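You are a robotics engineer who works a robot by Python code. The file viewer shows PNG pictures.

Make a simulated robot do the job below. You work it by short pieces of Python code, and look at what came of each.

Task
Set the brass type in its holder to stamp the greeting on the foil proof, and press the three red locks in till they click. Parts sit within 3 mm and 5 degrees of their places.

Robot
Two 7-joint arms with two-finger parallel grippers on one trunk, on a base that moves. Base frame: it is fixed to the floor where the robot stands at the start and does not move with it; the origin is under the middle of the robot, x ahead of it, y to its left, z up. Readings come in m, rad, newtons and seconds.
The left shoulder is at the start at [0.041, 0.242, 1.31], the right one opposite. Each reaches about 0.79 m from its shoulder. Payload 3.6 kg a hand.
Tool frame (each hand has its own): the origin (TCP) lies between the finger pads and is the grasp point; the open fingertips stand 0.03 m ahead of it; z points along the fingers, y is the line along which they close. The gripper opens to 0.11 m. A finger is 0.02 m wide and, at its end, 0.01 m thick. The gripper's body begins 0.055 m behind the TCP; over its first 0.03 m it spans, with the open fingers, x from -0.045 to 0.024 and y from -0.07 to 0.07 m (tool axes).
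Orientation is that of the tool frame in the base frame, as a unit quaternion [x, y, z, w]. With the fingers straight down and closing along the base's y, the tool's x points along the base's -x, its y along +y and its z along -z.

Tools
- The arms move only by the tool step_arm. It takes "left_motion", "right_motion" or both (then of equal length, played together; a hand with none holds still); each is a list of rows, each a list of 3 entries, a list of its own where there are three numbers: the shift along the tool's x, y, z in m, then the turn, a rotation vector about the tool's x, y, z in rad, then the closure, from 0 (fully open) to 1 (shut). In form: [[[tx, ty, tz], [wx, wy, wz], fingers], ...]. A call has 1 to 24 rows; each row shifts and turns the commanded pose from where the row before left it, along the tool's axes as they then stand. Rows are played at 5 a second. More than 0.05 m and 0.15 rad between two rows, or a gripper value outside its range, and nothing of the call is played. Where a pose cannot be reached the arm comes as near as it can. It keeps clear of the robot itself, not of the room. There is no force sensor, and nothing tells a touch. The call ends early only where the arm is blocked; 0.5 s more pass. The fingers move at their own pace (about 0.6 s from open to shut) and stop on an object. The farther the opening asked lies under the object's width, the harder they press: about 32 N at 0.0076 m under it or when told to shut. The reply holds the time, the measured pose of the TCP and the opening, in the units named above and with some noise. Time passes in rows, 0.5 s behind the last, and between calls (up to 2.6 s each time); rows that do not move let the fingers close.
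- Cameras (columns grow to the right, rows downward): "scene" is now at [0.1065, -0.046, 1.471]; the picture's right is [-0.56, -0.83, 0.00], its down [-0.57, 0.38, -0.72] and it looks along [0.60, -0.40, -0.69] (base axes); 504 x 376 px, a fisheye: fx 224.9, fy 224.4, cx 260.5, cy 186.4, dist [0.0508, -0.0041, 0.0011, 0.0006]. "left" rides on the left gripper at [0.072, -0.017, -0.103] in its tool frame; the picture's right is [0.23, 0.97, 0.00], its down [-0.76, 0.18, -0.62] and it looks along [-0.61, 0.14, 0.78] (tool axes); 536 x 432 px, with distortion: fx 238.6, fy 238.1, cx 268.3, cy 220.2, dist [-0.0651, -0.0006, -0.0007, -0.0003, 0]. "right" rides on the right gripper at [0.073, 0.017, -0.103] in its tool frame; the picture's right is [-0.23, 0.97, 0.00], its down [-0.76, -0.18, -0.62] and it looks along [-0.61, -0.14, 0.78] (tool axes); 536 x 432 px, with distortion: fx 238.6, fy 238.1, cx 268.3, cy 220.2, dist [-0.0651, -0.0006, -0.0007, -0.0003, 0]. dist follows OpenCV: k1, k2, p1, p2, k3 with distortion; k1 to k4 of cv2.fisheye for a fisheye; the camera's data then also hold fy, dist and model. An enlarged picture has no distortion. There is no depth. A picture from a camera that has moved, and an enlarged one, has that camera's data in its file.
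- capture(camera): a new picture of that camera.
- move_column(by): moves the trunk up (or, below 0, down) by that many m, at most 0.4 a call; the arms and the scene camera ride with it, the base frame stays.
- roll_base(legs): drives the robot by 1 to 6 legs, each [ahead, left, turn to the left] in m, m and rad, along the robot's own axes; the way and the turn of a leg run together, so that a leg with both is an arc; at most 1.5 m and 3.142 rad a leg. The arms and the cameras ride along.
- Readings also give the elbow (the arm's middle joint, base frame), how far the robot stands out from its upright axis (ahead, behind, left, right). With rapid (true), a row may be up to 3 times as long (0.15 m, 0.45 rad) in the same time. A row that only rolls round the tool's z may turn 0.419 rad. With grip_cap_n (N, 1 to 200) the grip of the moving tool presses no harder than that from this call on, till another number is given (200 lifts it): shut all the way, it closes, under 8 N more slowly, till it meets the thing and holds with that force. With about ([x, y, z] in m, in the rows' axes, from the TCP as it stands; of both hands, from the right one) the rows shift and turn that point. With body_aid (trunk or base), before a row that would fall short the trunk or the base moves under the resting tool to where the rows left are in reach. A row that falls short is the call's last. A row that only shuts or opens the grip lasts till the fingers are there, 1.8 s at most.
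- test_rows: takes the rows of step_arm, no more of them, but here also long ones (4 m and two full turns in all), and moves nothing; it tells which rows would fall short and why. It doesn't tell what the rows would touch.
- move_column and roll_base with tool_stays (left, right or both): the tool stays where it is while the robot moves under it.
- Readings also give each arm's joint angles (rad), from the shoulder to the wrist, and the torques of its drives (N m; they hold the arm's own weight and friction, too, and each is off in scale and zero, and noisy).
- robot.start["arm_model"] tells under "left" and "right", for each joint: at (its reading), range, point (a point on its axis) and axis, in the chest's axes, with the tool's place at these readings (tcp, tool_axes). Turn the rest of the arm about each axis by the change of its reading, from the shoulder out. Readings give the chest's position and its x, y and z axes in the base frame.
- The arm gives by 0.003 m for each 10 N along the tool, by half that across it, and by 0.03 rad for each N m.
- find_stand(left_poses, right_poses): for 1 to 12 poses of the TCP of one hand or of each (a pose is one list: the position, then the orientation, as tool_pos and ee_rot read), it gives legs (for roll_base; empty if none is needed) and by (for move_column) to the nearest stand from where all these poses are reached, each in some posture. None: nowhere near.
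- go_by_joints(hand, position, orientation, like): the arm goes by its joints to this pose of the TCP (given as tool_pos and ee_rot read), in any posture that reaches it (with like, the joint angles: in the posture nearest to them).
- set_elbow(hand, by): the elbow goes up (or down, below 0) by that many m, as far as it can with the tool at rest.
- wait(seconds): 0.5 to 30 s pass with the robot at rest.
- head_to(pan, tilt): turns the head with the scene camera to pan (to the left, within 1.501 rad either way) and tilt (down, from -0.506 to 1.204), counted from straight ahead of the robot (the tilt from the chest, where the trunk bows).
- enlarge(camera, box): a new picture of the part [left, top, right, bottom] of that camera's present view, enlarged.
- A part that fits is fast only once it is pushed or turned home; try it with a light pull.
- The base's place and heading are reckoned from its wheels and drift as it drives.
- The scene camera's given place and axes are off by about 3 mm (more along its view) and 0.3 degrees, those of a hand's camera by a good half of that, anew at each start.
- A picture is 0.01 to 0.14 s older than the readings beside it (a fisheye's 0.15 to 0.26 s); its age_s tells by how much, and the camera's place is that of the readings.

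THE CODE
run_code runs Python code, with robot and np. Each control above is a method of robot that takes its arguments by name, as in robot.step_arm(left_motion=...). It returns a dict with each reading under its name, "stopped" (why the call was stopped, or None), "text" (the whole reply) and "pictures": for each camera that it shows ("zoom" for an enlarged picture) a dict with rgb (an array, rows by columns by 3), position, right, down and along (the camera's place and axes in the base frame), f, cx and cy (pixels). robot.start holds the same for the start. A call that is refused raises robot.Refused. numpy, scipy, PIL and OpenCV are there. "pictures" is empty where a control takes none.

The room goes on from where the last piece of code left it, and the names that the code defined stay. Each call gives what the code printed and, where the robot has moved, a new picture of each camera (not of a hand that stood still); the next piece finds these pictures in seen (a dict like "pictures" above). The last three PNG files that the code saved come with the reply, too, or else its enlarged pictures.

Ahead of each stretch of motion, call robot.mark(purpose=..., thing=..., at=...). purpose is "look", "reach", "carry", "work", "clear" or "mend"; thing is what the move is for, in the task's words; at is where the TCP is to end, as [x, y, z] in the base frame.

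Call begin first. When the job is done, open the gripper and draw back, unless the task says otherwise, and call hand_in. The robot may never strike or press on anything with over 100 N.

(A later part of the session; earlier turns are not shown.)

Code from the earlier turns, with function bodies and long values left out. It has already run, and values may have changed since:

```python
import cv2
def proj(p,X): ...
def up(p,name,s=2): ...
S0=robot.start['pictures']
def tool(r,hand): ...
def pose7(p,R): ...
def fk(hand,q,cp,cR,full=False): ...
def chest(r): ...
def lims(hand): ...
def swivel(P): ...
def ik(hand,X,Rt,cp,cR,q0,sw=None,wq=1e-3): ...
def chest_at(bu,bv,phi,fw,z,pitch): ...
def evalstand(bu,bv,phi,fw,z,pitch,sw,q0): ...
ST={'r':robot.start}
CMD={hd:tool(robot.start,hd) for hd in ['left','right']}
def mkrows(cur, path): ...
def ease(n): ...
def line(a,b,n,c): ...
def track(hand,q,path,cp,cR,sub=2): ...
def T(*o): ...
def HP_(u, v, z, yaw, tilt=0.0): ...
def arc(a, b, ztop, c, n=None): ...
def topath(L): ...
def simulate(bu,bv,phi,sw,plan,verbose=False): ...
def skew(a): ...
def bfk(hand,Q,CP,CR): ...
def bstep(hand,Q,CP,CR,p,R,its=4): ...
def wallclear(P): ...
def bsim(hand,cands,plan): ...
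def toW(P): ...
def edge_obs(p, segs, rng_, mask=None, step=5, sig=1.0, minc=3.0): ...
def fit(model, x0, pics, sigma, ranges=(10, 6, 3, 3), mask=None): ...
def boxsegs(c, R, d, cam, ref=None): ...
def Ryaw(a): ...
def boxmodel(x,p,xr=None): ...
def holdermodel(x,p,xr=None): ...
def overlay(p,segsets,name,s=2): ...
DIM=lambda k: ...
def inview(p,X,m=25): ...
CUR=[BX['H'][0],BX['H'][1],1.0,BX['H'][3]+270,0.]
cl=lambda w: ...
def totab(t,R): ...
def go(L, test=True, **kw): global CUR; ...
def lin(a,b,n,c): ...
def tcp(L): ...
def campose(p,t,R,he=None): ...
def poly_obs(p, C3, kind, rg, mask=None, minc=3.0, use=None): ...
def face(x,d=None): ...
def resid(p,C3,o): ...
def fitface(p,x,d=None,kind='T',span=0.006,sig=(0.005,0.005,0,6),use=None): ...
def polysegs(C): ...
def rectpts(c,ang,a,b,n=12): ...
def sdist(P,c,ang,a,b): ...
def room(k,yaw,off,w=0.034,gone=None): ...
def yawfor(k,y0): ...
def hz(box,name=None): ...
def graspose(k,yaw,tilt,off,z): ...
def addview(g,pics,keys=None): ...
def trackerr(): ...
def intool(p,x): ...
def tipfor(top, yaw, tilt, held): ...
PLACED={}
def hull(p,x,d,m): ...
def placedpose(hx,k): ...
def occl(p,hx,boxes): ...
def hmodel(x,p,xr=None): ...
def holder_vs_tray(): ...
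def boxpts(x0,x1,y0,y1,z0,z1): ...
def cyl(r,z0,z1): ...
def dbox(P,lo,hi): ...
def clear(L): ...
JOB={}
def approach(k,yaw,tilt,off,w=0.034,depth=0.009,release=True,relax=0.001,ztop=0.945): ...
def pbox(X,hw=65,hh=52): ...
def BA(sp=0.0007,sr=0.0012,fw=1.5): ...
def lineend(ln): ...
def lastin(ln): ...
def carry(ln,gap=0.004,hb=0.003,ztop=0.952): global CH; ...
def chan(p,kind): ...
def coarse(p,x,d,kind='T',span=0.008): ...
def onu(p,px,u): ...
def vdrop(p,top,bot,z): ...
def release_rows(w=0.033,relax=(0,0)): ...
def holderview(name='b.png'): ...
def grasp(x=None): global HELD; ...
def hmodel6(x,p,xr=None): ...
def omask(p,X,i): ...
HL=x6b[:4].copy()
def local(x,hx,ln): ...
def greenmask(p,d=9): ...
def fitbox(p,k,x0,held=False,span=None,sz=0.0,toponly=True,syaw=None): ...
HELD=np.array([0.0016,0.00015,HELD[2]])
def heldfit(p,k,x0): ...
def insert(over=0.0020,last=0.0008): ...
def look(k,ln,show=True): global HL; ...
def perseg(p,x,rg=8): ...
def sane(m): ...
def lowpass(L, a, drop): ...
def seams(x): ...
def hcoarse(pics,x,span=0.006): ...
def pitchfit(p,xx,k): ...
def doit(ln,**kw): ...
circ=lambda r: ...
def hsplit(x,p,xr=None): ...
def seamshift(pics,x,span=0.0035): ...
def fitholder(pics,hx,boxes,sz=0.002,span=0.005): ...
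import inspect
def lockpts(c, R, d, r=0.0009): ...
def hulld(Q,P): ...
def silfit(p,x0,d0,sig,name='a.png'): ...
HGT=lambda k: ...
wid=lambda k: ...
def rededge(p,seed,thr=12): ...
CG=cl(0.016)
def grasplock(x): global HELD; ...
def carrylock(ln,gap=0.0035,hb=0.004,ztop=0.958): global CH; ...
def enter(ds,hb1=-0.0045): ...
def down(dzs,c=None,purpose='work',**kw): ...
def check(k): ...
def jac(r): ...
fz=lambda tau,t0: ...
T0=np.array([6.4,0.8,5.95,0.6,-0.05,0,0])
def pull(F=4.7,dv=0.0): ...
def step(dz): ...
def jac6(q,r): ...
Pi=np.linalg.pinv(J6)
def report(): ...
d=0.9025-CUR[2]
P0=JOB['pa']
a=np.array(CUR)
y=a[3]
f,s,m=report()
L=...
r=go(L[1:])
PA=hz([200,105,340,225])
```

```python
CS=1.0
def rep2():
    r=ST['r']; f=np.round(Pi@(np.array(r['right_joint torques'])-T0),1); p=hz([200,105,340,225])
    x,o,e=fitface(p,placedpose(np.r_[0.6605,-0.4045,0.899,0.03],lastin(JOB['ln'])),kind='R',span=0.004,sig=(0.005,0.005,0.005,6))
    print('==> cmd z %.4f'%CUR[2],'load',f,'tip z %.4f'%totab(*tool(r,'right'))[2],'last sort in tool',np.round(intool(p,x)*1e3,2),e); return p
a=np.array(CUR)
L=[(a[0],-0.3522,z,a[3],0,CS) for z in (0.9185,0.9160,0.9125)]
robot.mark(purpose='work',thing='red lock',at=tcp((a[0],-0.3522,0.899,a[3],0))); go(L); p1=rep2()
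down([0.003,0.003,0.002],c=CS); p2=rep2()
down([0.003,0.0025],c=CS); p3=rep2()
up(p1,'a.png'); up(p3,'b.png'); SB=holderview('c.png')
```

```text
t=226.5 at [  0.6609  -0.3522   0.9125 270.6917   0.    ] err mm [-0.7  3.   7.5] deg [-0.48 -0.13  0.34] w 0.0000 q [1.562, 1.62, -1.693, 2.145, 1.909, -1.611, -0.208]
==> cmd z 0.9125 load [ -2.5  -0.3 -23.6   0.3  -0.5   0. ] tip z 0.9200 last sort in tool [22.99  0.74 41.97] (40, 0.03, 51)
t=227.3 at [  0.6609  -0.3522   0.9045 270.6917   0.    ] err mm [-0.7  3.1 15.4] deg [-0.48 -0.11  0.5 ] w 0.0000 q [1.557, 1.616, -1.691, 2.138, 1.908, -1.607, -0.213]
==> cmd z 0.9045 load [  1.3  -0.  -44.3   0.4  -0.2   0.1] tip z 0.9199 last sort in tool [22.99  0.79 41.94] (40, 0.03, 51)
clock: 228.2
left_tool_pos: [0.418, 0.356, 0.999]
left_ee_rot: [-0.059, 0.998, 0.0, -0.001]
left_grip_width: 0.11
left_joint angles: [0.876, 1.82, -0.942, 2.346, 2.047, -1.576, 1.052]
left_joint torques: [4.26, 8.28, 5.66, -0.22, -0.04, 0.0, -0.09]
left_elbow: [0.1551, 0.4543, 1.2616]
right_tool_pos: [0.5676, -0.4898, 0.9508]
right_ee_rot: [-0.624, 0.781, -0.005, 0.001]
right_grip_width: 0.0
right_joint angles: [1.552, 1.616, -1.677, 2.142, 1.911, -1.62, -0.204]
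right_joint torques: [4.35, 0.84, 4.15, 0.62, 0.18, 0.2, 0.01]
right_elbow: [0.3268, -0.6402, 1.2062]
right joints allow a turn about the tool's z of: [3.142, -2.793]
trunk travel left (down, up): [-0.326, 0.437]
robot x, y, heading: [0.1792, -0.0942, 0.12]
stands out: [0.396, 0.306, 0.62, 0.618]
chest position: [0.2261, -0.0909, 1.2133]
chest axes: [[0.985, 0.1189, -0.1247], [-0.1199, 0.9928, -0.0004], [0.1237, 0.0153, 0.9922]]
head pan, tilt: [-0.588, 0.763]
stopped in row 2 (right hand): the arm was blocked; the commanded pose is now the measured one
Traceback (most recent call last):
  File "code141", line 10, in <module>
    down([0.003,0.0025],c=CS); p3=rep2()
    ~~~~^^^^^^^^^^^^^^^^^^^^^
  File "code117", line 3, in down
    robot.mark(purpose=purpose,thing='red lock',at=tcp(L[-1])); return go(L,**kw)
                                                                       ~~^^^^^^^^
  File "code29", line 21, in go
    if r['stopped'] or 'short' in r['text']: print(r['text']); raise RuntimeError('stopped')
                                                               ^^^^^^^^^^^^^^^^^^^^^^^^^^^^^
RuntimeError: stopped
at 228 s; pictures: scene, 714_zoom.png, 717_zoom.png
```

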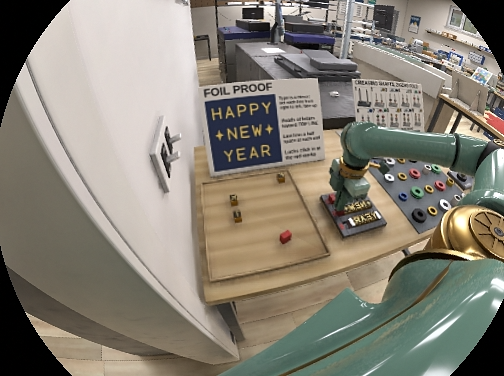

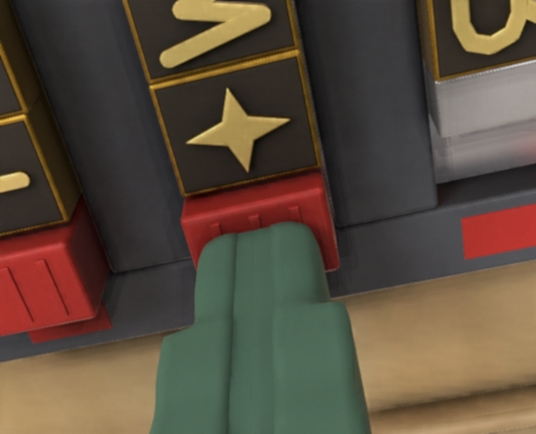

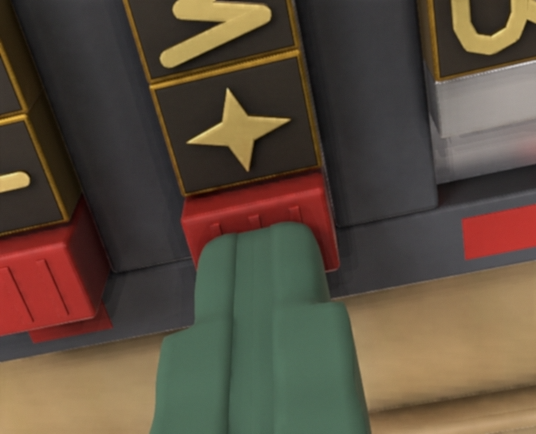

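```python
r=ST['r']; t,R=tool(r,'right'); mm=totab(t,R); print(mm)
print(type(CMD['right']),CMD['right'])
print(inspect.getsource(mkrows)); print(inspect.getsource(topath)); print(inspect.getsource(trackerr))
p4=rep2(); up(p4,'a.png'); SB=holderview('b.png')
```

```text
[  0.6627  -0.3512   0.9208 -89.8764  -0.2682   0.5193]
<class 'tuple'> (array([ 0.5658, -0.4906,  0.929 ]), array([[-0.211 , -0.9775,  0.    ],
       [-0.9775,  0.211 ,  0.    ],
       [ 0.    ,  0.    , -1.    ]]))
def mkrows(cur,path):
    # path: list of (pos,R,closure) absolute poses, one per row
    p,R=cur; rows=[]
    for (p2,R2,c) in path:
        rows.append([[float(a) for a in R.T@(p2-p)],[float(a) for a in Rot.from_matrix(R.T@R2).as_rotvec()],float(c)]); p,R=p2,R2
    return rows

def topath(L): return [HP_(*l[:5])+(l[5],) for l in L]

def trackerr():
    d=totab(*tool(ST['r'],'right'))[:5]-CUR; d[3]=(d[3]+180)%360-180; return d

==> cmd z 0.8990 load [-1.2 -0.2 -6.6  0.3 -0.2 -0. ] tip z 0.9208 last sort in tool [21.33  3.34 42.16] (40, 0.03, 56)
at 228 s; pictures: a.png, b.png
```

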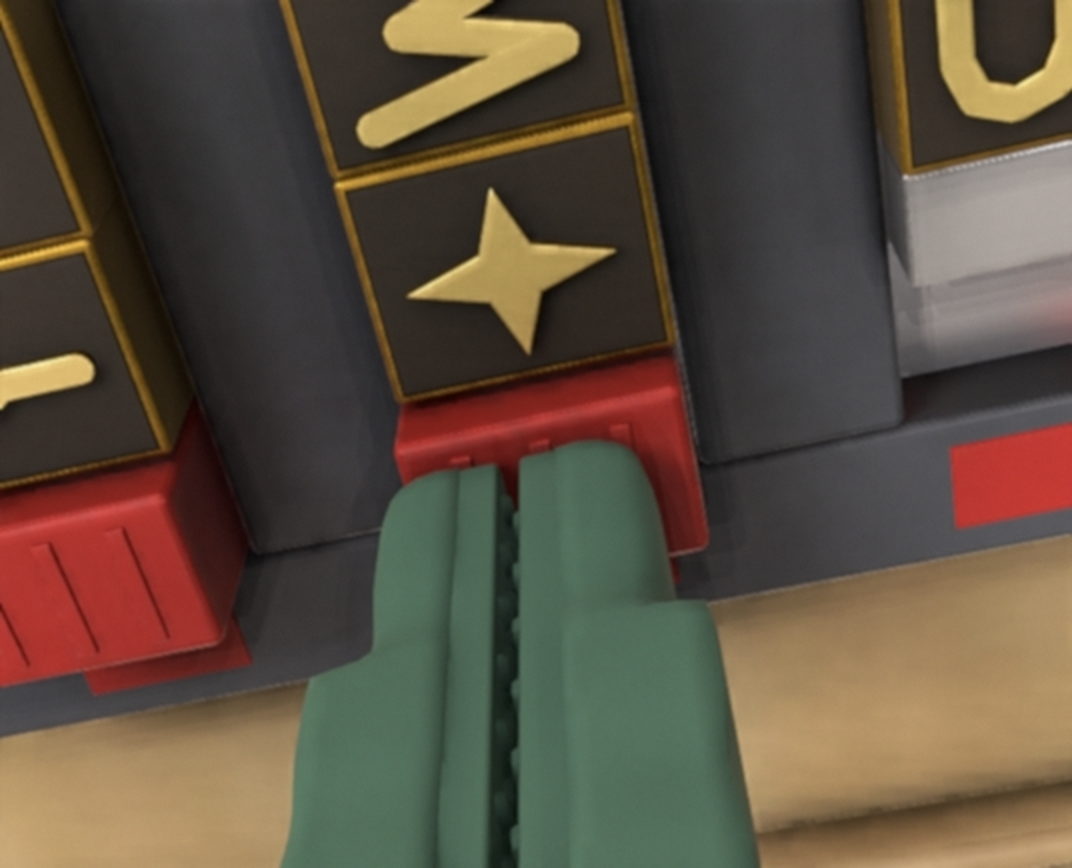

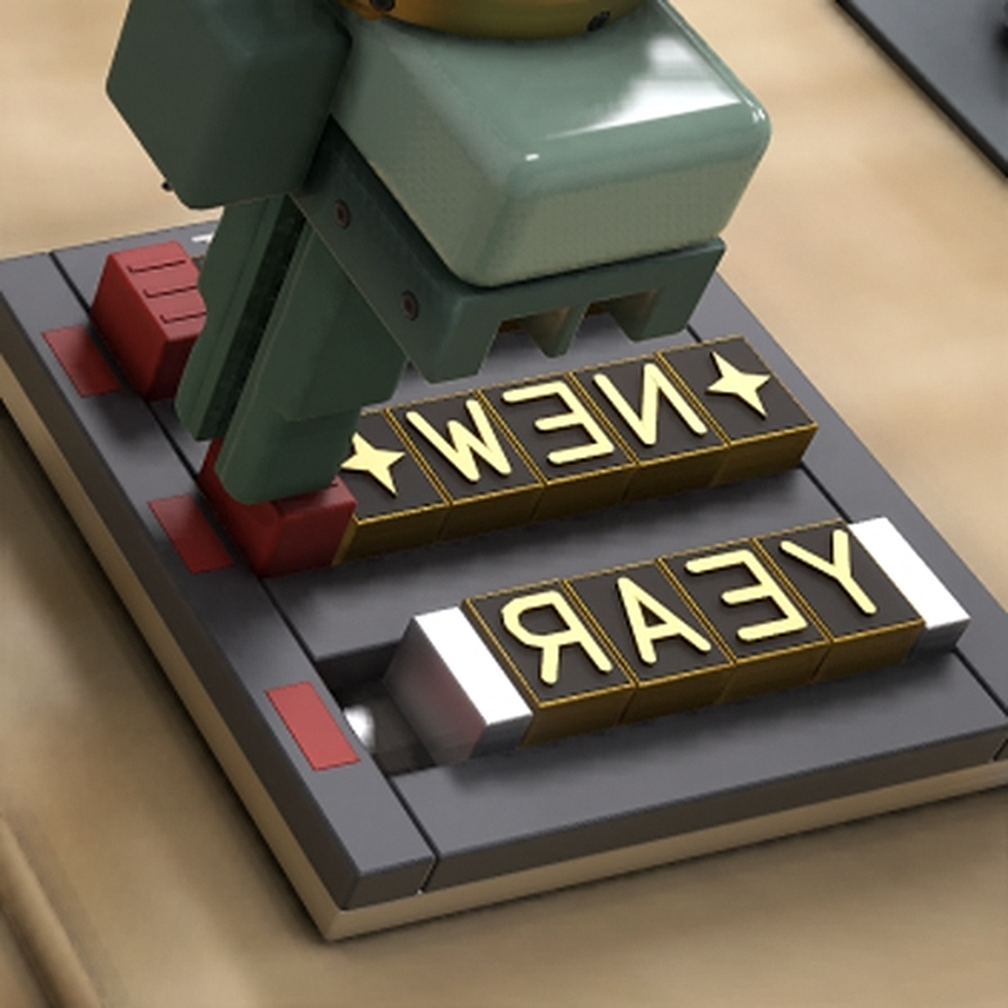

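```python
CMD['right']=(t-np.array([0,0,0.0015]),R); CUR=[mm[0],mm[1],mm[2]-0.0015,mm[3]%360,0.0]
y=270.5
L=[(0.6620,-0.3508,0.9240,y,0,1.0),(0.6606,-0.3500,0.9240,y,0,cl(0.034))]
robot.mark(purpose='reach',thing='red lock',at=tcp((0.6606,-0.35,0.906,y,0))); go(L)
p=rep2(); up(p,'a.png')
def holderonly():
    global HL
    pa=hz([200,85,340,205]); t,R=pa['tool']; pp=campose(dict(S0['right']),t,R); C=proj(pp,hmodel(HL,pp)[-4:,0])
    pc=hz([max(C[:,0].min()-20,0),max(C[:,1].min()-15,0),min(C[:,0].max()+20,536),265]); pd=hz([195,130,365,260])
    bx=[(placedpose(np.r_[0.6605,-0.4045,0.899,0.03],k),(0.025,wid(k),HGT(k))) for k in ('L1',)]
    hx,eh=fitholder([pc,pd],HL,bx,span=0.004); HL=hx; overlay(pc,[(hmodel(hx,pc),(255,0,255))],'b.png',1)
    m=totab(t,R); print('holder',hx,eh,'tip in holder',local(m,hx,JOB['ln'])*1e3,'yaw',m[3]%360-270-hx[3])
holderonly()
```

```text
t=229.1 at [  0.6606  -0.35     0.924  270.5      0.    ] err mm [ 1.5 -0.9 -1.4] deg [0.03 0.25 0.05] w 0.0343 q [1.555, 1.623, -1.672, 2.143, 1.93, -1.625, -0.216]
==> cmd z 0.9240 load [-2.9 -3.3  0.2  0.8 -0.7  0. ] tip z 0.9226 last sort in tool [22.08  1.9  44.56] (40, 0.03, 51)
Traceback (most recent call last):
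  File "code143", line 13, in <module>
    holderonly()
    ~~~~~~~~~~^^
  File "code143", line 10, in holderonly
    bx=[(placedpose(np.r_[0.6605,-0.4045,0.899,0.03],k),(0.025,wid(k),HGT(k))) for k in ('L1',)]
         ~~~~~~~~~~^^^^^^^^^^^^^^^^^^^^^^^^^^^^^^^^^^^^
  File "code41", line 8, in placedpose
    ln,s=PLACED[k][:2]; c=W(*hx[:3])+Ryaw(hx[3])@np.array([(1-ln)*0.046,s-HD[0]/2,0]); return np.r_[uv(c)[:2],hx[2]-DEPTH+HGT(k),hx[3]]
         ~~~~~~^^^
KeyError: 'L1'
at 229 s; pictures: scene, right, a.png
```

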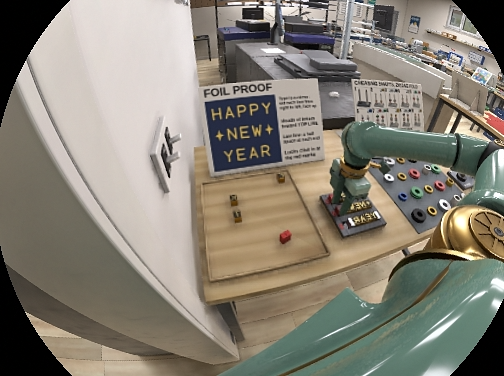

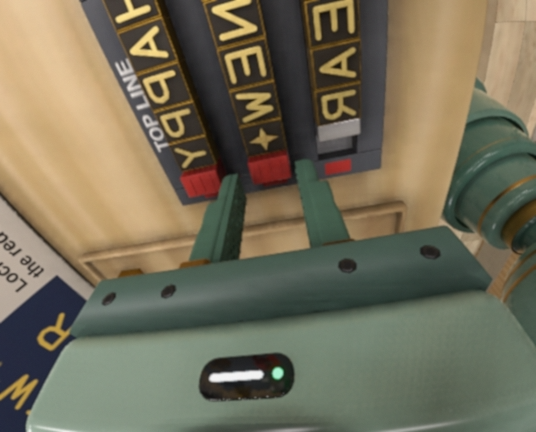

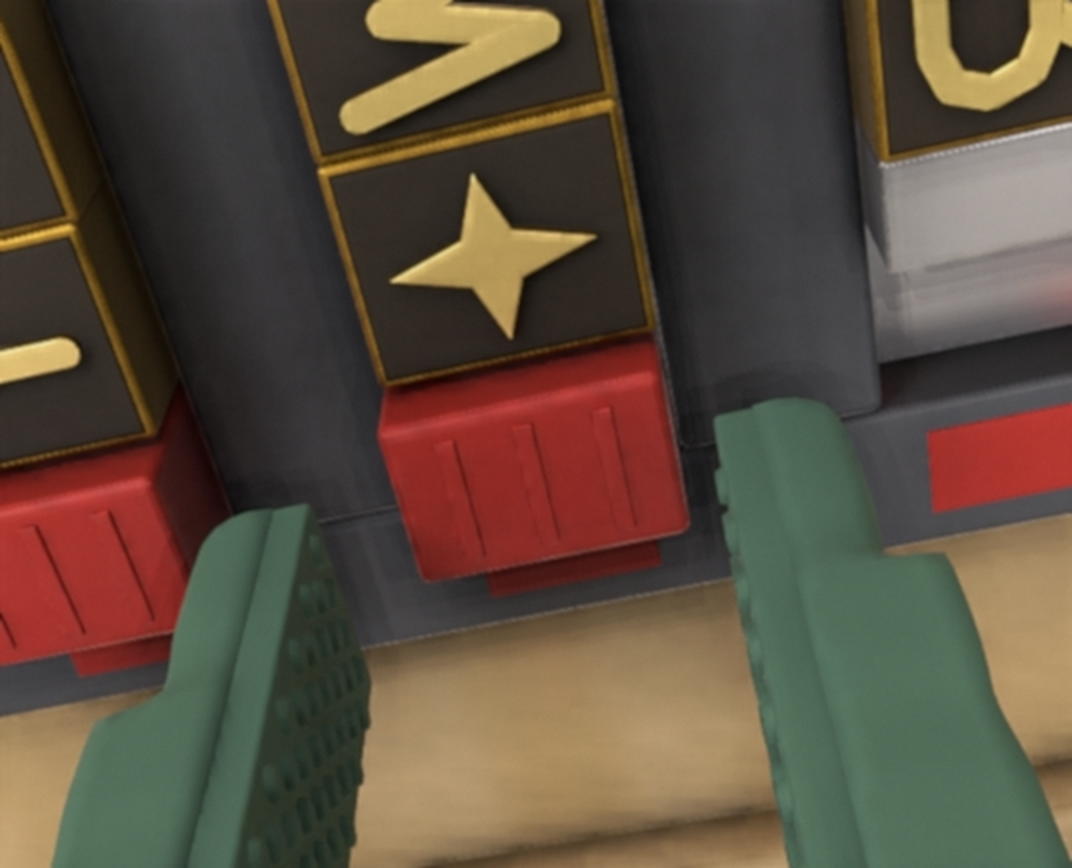

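```python
y=CUR[3]; u0,v0=0.6595,-0.3480
L=[(u0,v0,0.919,y,0,cl(0.034)),(u0,v0,0.912,y,0,cl(0.034)),(u0,v0,0.908,y,0,cl(0.034)),(u0,v0,0.908,y,0,cl(0.034)),(u0,v0,0.908,y,0,CG)]
robot.mark(purpose='reach',thing='red lock',at=tcp(L[-1])); go(L,grip_cap_n=2)
p0=rep2(); up(p0,'a.png')
if ST['r']['right_grip_width']<0.0256:
    down([-0.0015,-0.0015,-0.0015,-0.001]); p1=rep2(); up(p1,'b.png')
```

```text
t=231.0 at [  0.6595  -0.348    0.908  270.5      0.    ] err mm [ 0.9 -0.1 -1.5] deg [0.03 0.25 0.05] w 0.0253 q [1.522, 1.606, -1.695, 2.135, 1.876, -1.564, -0.225]
==> cmd z 0.9080 load [-2.2 -3.4  1.9  0.9 -0.6  0. ] tip z 0.9065 last sort in tool [24.71  0.4  28.03] (40, 0.03, 53)
t=232.0 at [  0.6595  -0.348    0.9135 270.5      0.    ] err mm [ 0.2  0.9 -1.9] deg [0.03 0.25 0.05] w 0.0253 q [1.527, 1.611, -1.684, 2.142, 1.892, -1.581, -0.218]
==> cmd z 0.9135 load [-5.8 -3.8  3.2  0.8 -1.3 -0. ] tip z 0.9116 last sort in tool [24.77  0.46 32.7 ] (40, 0.03, 58)
at 232 s; pictures: scene, right, a.png, b.png
```

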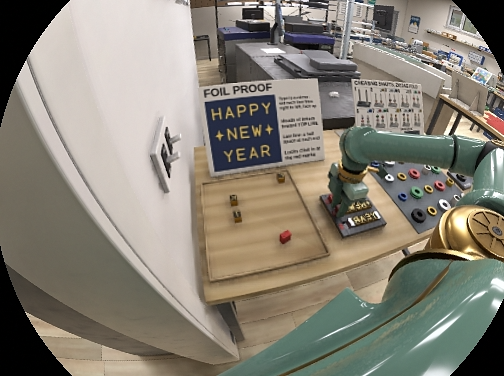

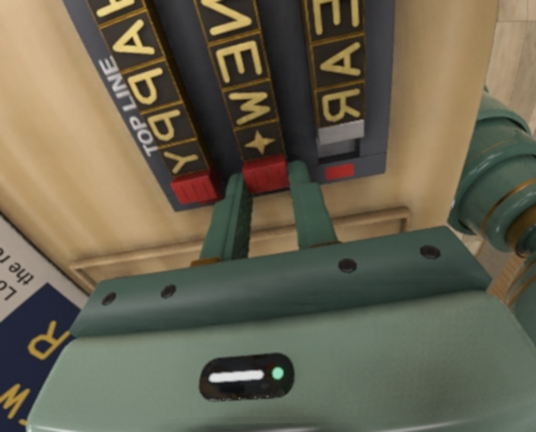

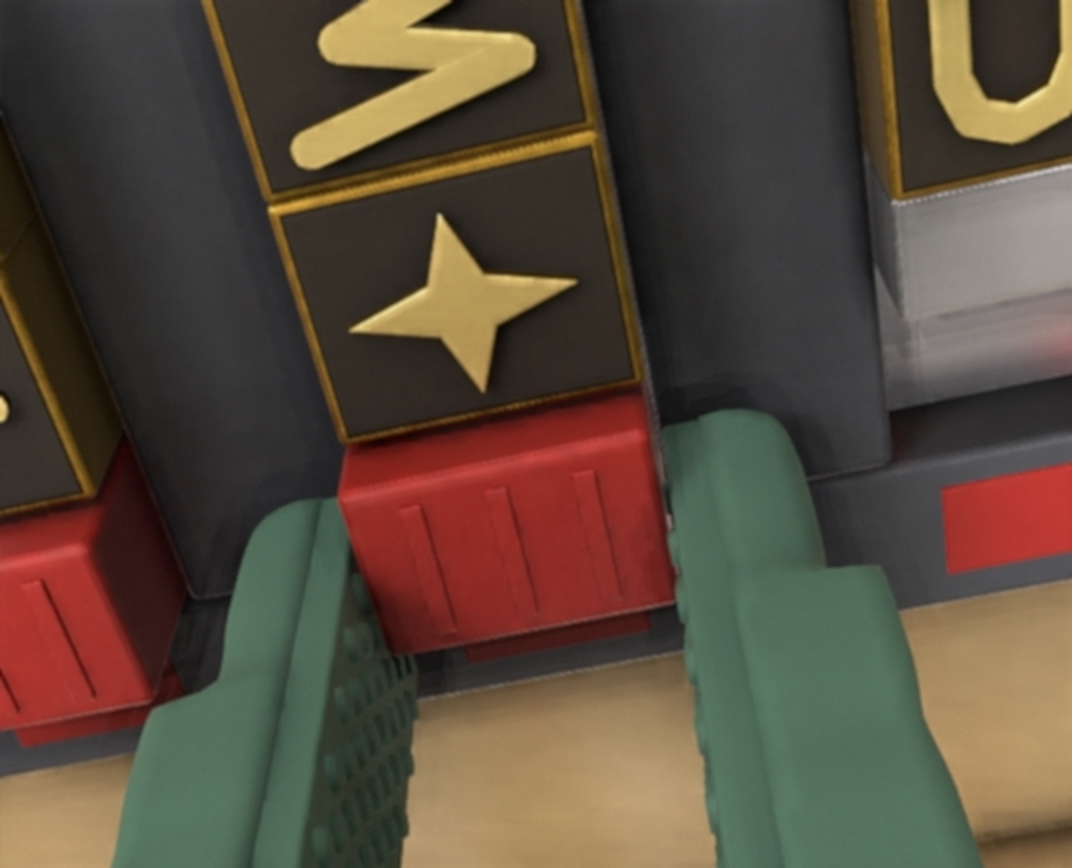

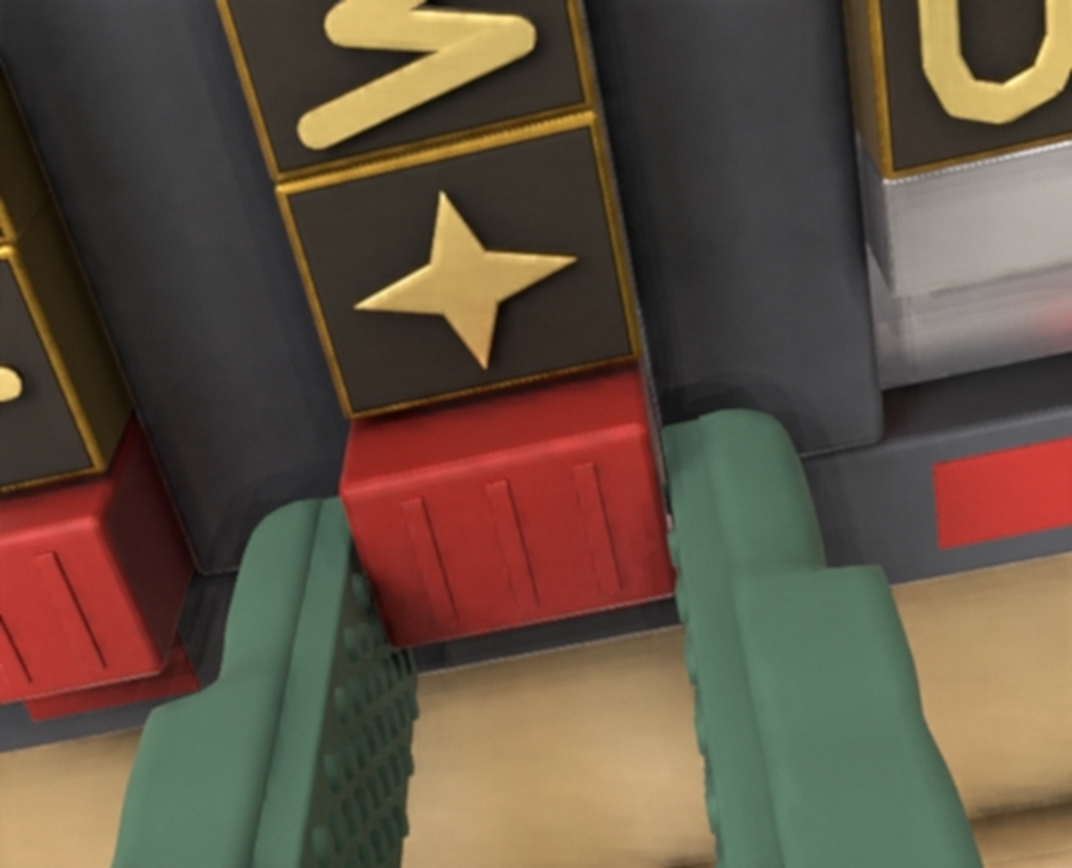

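```python
HELD=np.array([0.0052,0.0001,0.0206])
q0=p1
down([0,0,-0.002,-0.002],purpose='mend',grip_cap_n=1); q1=rep2()
def ribshift(a,b):
    g=lambda p:cv2.GaussianBlur(p['rgb'][...,0].astype(np.float32),(0,0),0.8)
    T=g(a)[226:300,195:315]; S=g(b)[186:330,185:325]; c=cv2.matchTemplate(S,T,cv2.TM_CCOEFF_NORMED); i,j=np.unravel_index(c.argmax(),c.shape); return (int(j-10),int(i-40),round(float(c.max()),2))
print('lock moved in the hand by px',ribshift(q0,q1),' (last test:',ribshift(p0,q0),')')
up(q1,'c.png'); m=look('L1',1)
```

```text
t=233.1 at [  0.6595  -0.348    0.9175 270.5      0.    ] err mm [ 1.   0.5 -1.7] deg [0.03 0.25 0.05] w 0.0253 q [1.532, 1.611, -1.674, 2.143, 1.908, -1.6, -0.211]
==> cmd z 0.9175 load [-0.5 -1.7 -1.   0.6 -0.5  0. ] tip z 0.9158 last sort in tool [25.25  0.69 37.31] (40, 0.03, 55)
lock moved in the hand by px (0, 0, 0.98)  (last test: (0, -4, 0.97) )
piece as gripped slip [ 0.  0. -0.] holder [ 0.6601 -0.4052  0.8996  0.0987] (190, 0.13, np.float64(-0.3), 178)
  before it: S1 across -0.66 along 89.43 (noted 90.20) yaw 0.0 (40, 0.31, 50)
  across 0.39 along 110.81 (aim 107.90) bottom above rails -2.39 yaw 0.44 torques [6.38, 1.33, 6.13, 0.37, -0.19, 0.27, -0.04]
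at 233 s; pictures: scene, right, c.png, b.png, a.png
```

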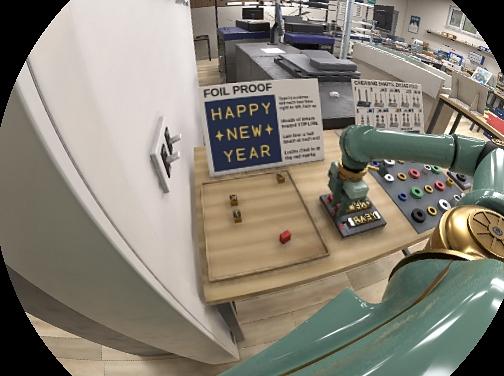

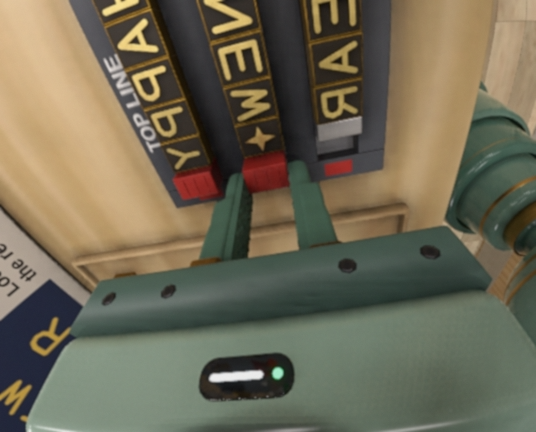

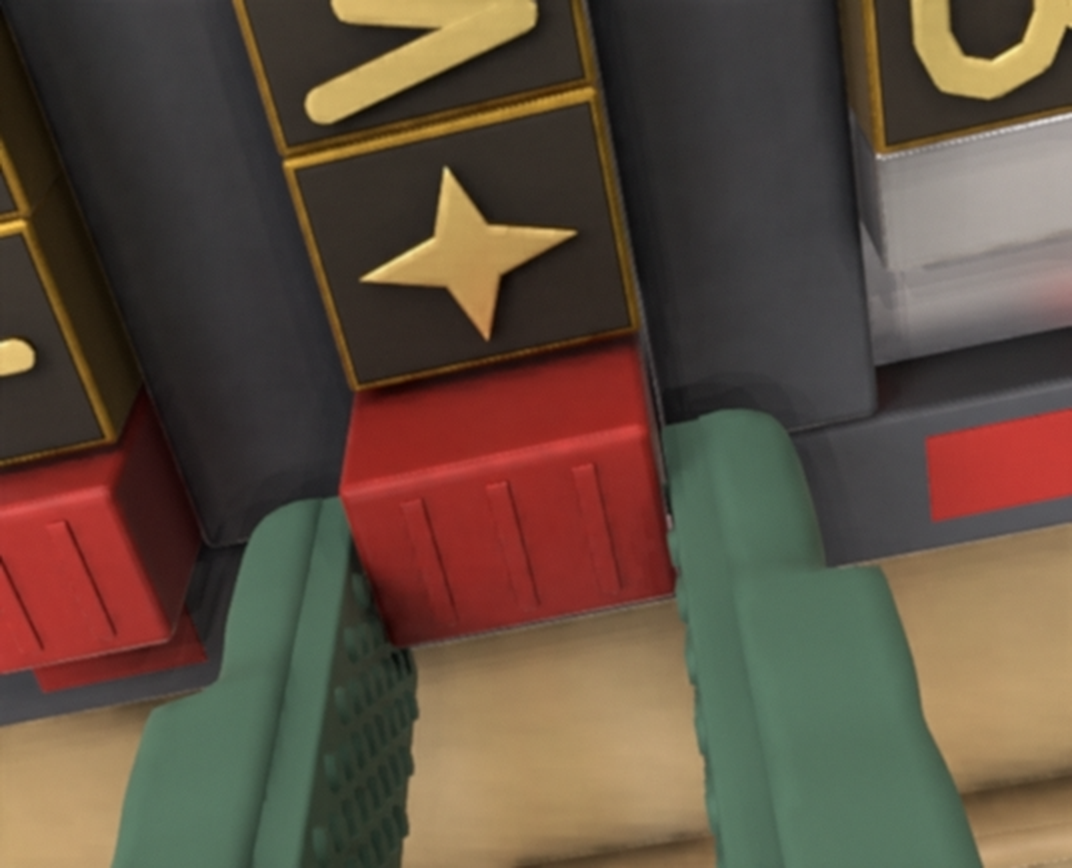

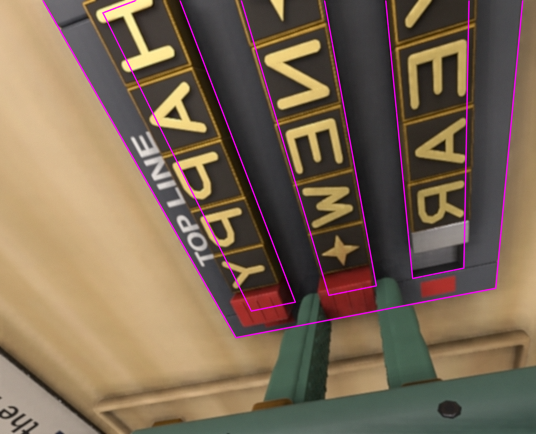

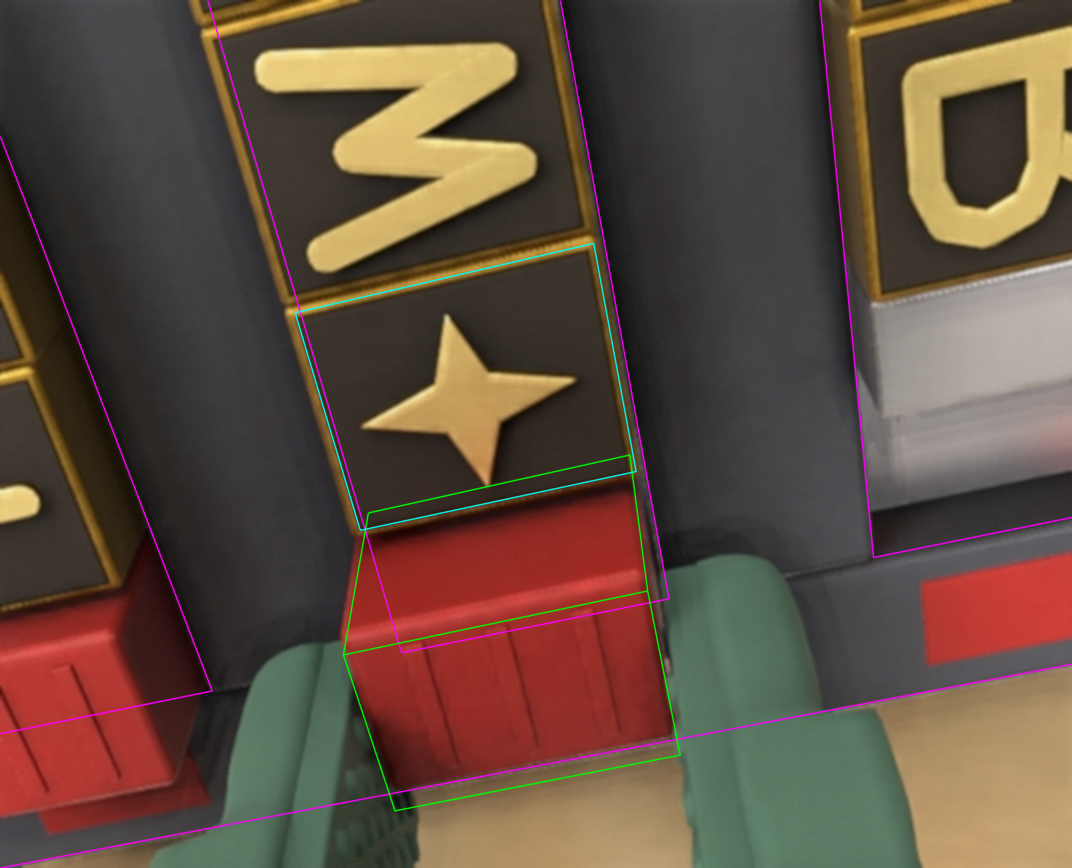

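```python
HELD=np.array([0.0066,0.0001,0.0206]); y=270.2
L=[(0.6595,-0.3480,0.9215,y,0,CG),(0.6594,-0.3483,0.9270,y,0,CG),(0.6593,-0.3490,0.9240,y,0,CG),(0.6593,-0.3491,0.9205,y,0,CG),(0.6593,-0.3491,0.9175,y,0,CG),(0.6593,-0.3489,0.9140,y,0,CG)]
robot.mark(purpose='mend',thing='red lock',at=tcp(L[-1])); r=go(L,grip_cap_n=200); f,s,m=report()
if m['hb']<-0.0035 and f[2]>-6:
    L=[(0.6593,-0.3489+dv,z,y,0,CG) for dv,z in ((0.0002,0.9110),(0.0004,0.9080),(0.0005,0.9050),(0.0005,0.9028))]
    robot.mark(purpose='work',thing='red lock',at=tcp(L[-1])); r=go(L); f,s,m=report()
m=look('L1',1)
```

```text
t=234.7 at [  0.6593  -0.3489   0.914  270.2      0.    ] err mm [ 0.2  0.7 -3. ] deg [0.17 0.18 0.14] w 0.0243 q [1.517, 1.609, -1.674, 2.138, 1.894, -1.583, -0.222]
piece as gripped slip [ 0.  0. -0.] holder [ 0.6591 -0.4049  0.8989 -0.096 ] (214, 0.28, np.float64(0.0), 157)
  before it: S1 across -0.93 along 89.88 (noted 90.20) yaw 0.0 (36, 0.06, 51)
  across 0.19 along 108.43 (aim 107.90) bottom above rails -6.49 yaw 0.47 torques [6.16, 2.15, 5.78, 0.57, -0.23, -0.06, 0.0]
==> cmd z 0.9140 load [-3.4 -3.2  0.1  0.6 -0.9 -0. ] px from seat [ 1.   -0.65] hb -6.49
t=235.7 at [  0.6593  -0.3484   0.9028 270.2      0.    ] err mm [0.2 0.3 5.3] deg [0.33 0.43 0.2 ] w 0.0243 q [1.504, 1.606, -1.677, 2.131, 1.878, -1.559, -0.232]
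piece as gripped slip [-0. -0.  0.] holder [ 0.6595 -0.4053  0.8996  0.0325] (197, 0.27, np.float64(-0.05), 127)
  before it: S1 across -0.29 along 89.29 (noted 90.20) yaw 0.2 (40, 0.3, 51)
  across -0.04 along 108.87 (aim 107.90) bottom above rails -10.16 yaw 0.50 torques [0.6, 0.83, 1.05, -0.1, -0.16, 0.03, 0.0]
==> cmd z 0.9028 load [ -1.1  -0.9 -19.6   0.2  -0.4  -0. ] px from seat [ -0.11 -11.54] hb -10.16
piece as gripped slip [-0. -0.  0.] holder [ 0.6595 -0.4052  0.8996  0.0315] (192, 0.26, np.float64(0.0), 138)
  before it: S1 across -0.31 along 89.69 (noted 90.20) yaw 0.2 (40, 0.27, 51)
  across -0.07 along 108.82 (aim 107.90) bottom above rails -10.16 yaw 0.50 torques [0.6, 0.83, 1.05, -0.1, -0.16, 0.03, 0.0]
at 236 s; pictures: scene, right, b.png, a.png
```

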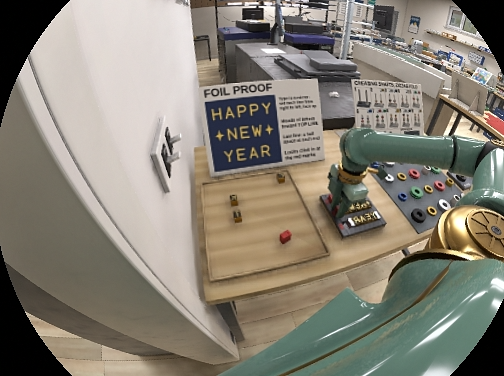

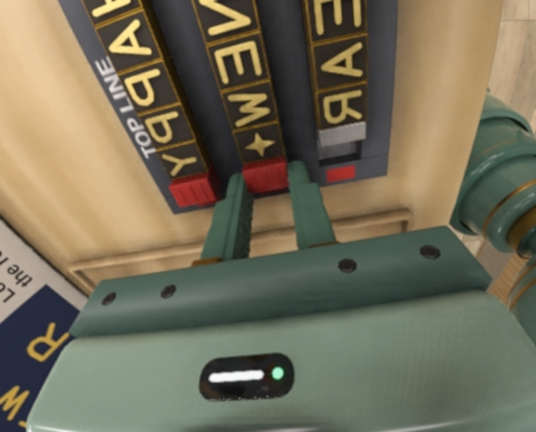

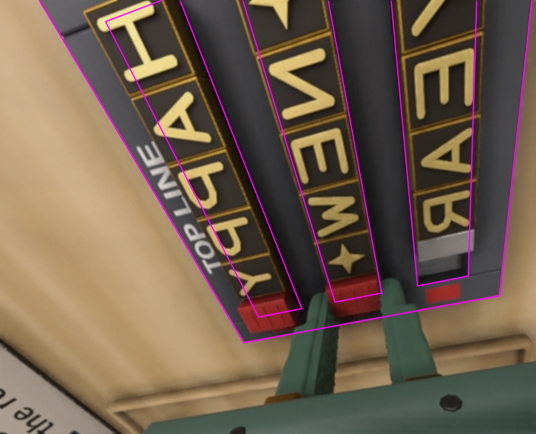

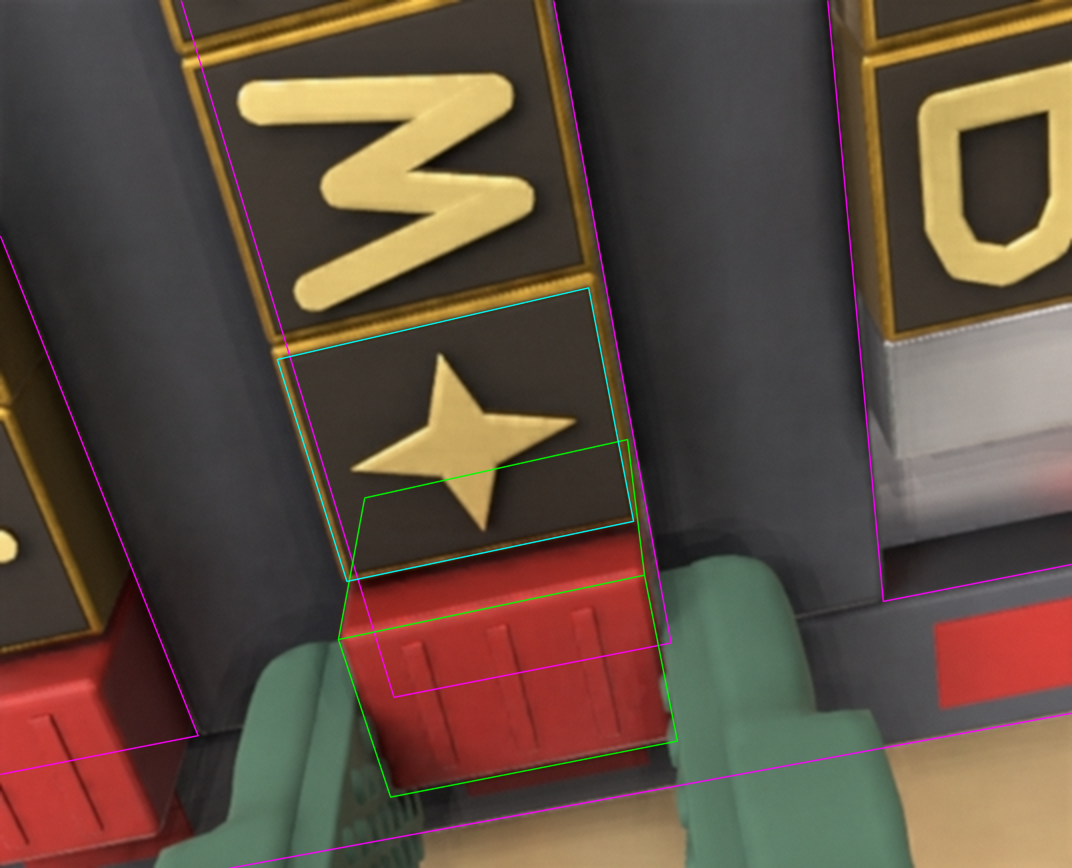

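```python
def lightpull():
    f0=(Pi@(np.array(ST['r']['right_joint torques'])-T0))[2]; d=(-4-f0)/2900.
    down([-d*0.55,-d*0.45])
    down([0,0,0],grip_cap_n=1); q0=rep2()
    down([-0.001,-0.0012,-0.0012,-0.0012,-0.001]); q1=rep2()
    print('lock moved in the hand by px',ribshift(q0,q1)); up(q0,'a.png'); up(q1,'b.png'); return q0,q1
q0,q1=lightpull()
```

```text
t=236.3 at [  0.6593  -0.3484   0.9082 270.2      0.    ] err mm [ 0.2  0.2 -0.1] deg [0.33 0.41 0.04] w 0.0243 q [1.504, 1.609, -1.674, 2.136, 1.881, -1.564, -0.229]
t=237.2 at [  0.6593  -0.3484   0.9082 270.2      0.    ] err mm [ 0.2 -0.1 -0.3] deg [ 0.17 -0.    0.  ] w 0.0254 q [1.503, 1.606, -1.672, 2.136, 1.88, -1.569, -0.22]
==> cmd z 0.9082 load [-5.3 -7.1 -2.3  1.3 -1.3  0.1] tip z 0.9079 last sort in tool [24.62  0.36 29.38] (40, 0.03, 56)
t=238.6 at [  0.6593  -0.3484   0.9138 270.2      0.    ] err mm [ 1.4 -0.3 -3. ] deg [ 0.17  0.22 -0.27] w 0.0253 q [1.506, 1.609, -1.665, 2.138, 1.894, -1.583, -0.216]
==> cmd z 0.9138 load [-4.7 -5.1  6.8  1.1 -1.3  0. ] tip z 0.9108 last sort in tool [24.02  0.34 32.22] (40, 0.03, 54)
lock moved in the hand by px (1, -5, 0.97)
at 239 s; pictures: scene, a.png, b.png
```

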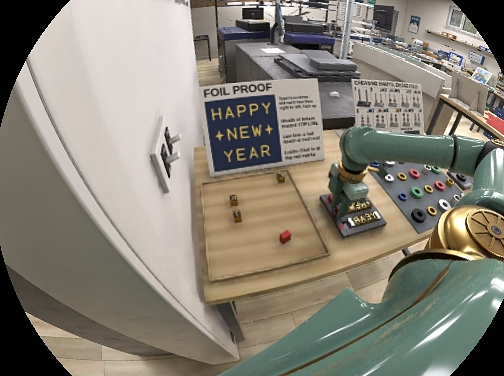

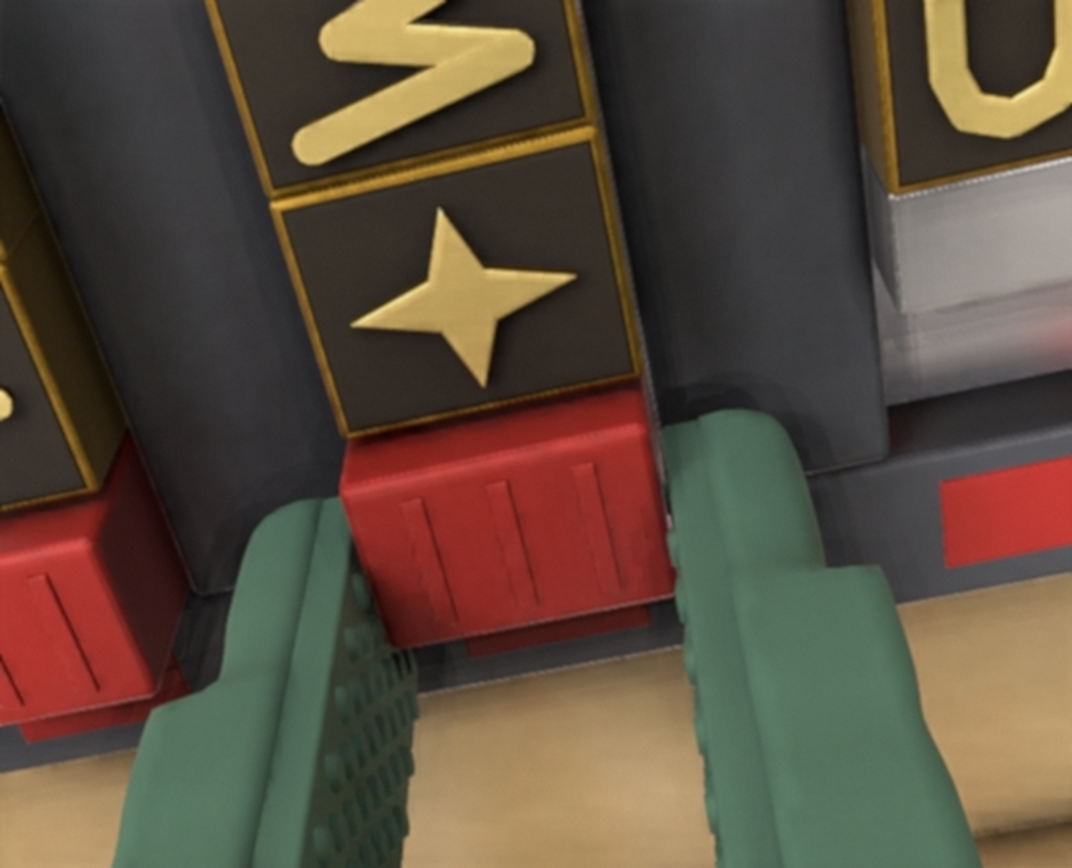

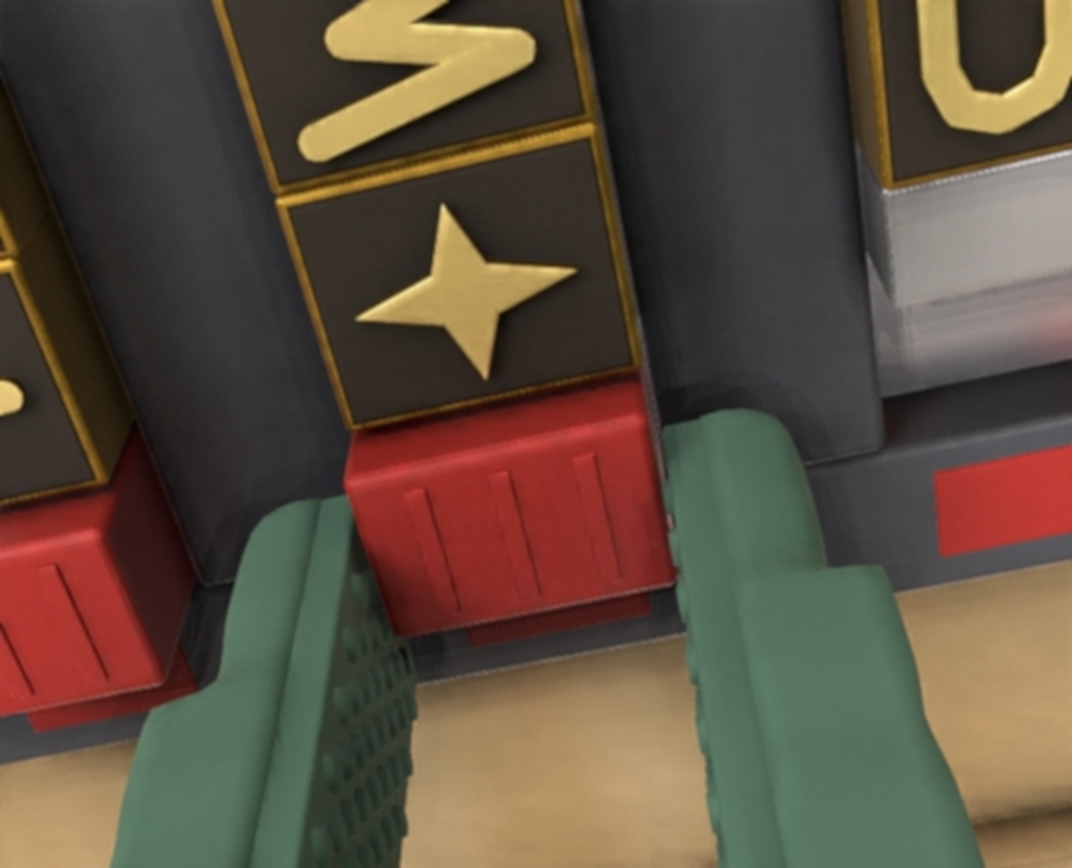

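```python
PLACED['L1']=(1,0.109)
CUR=list(np.array(CUR)+[0.0016,-0.0002,-0.0023,0.7,0]); CMD['right']=HP_(*CUR)
x=approach('L2',200,0,0.004,w=0.034,depth=0.010,relax=(0.0004,-0.0012),ztop=0.95)
holderview()
```

```text
room (np.float64(103.4), 'T') clear [160 142 224]
t=239.2 at [  0.6609  -0.3482   0.9103 270.9      0.    ] err mm [-0.   0.9  0.9] deg [-0.53  0.23 -0.11] w 0.0340 q [1.504, 1.604, -1.663, 2.135, 1.894, -1.583, -0.215]
t=242.3 at [  0.6298  -0.1828   0.9234 200.1      0.    ] err mm [ 1.7 -0.1  1.6] deg [-0.57 -0.01  0.11] w 0.0340 q [1.606, 1.148, -1.712, 2.279, 1.915, -1.712, 1.676]
L2 seen [  0.6282  -0.1846   0.9094 -70.0122] (272, 1.27) shift [ 2.2375 -0.3624  0.     -0.1122]
at 242 s; pictures: scene, right, a.png, b.png
```

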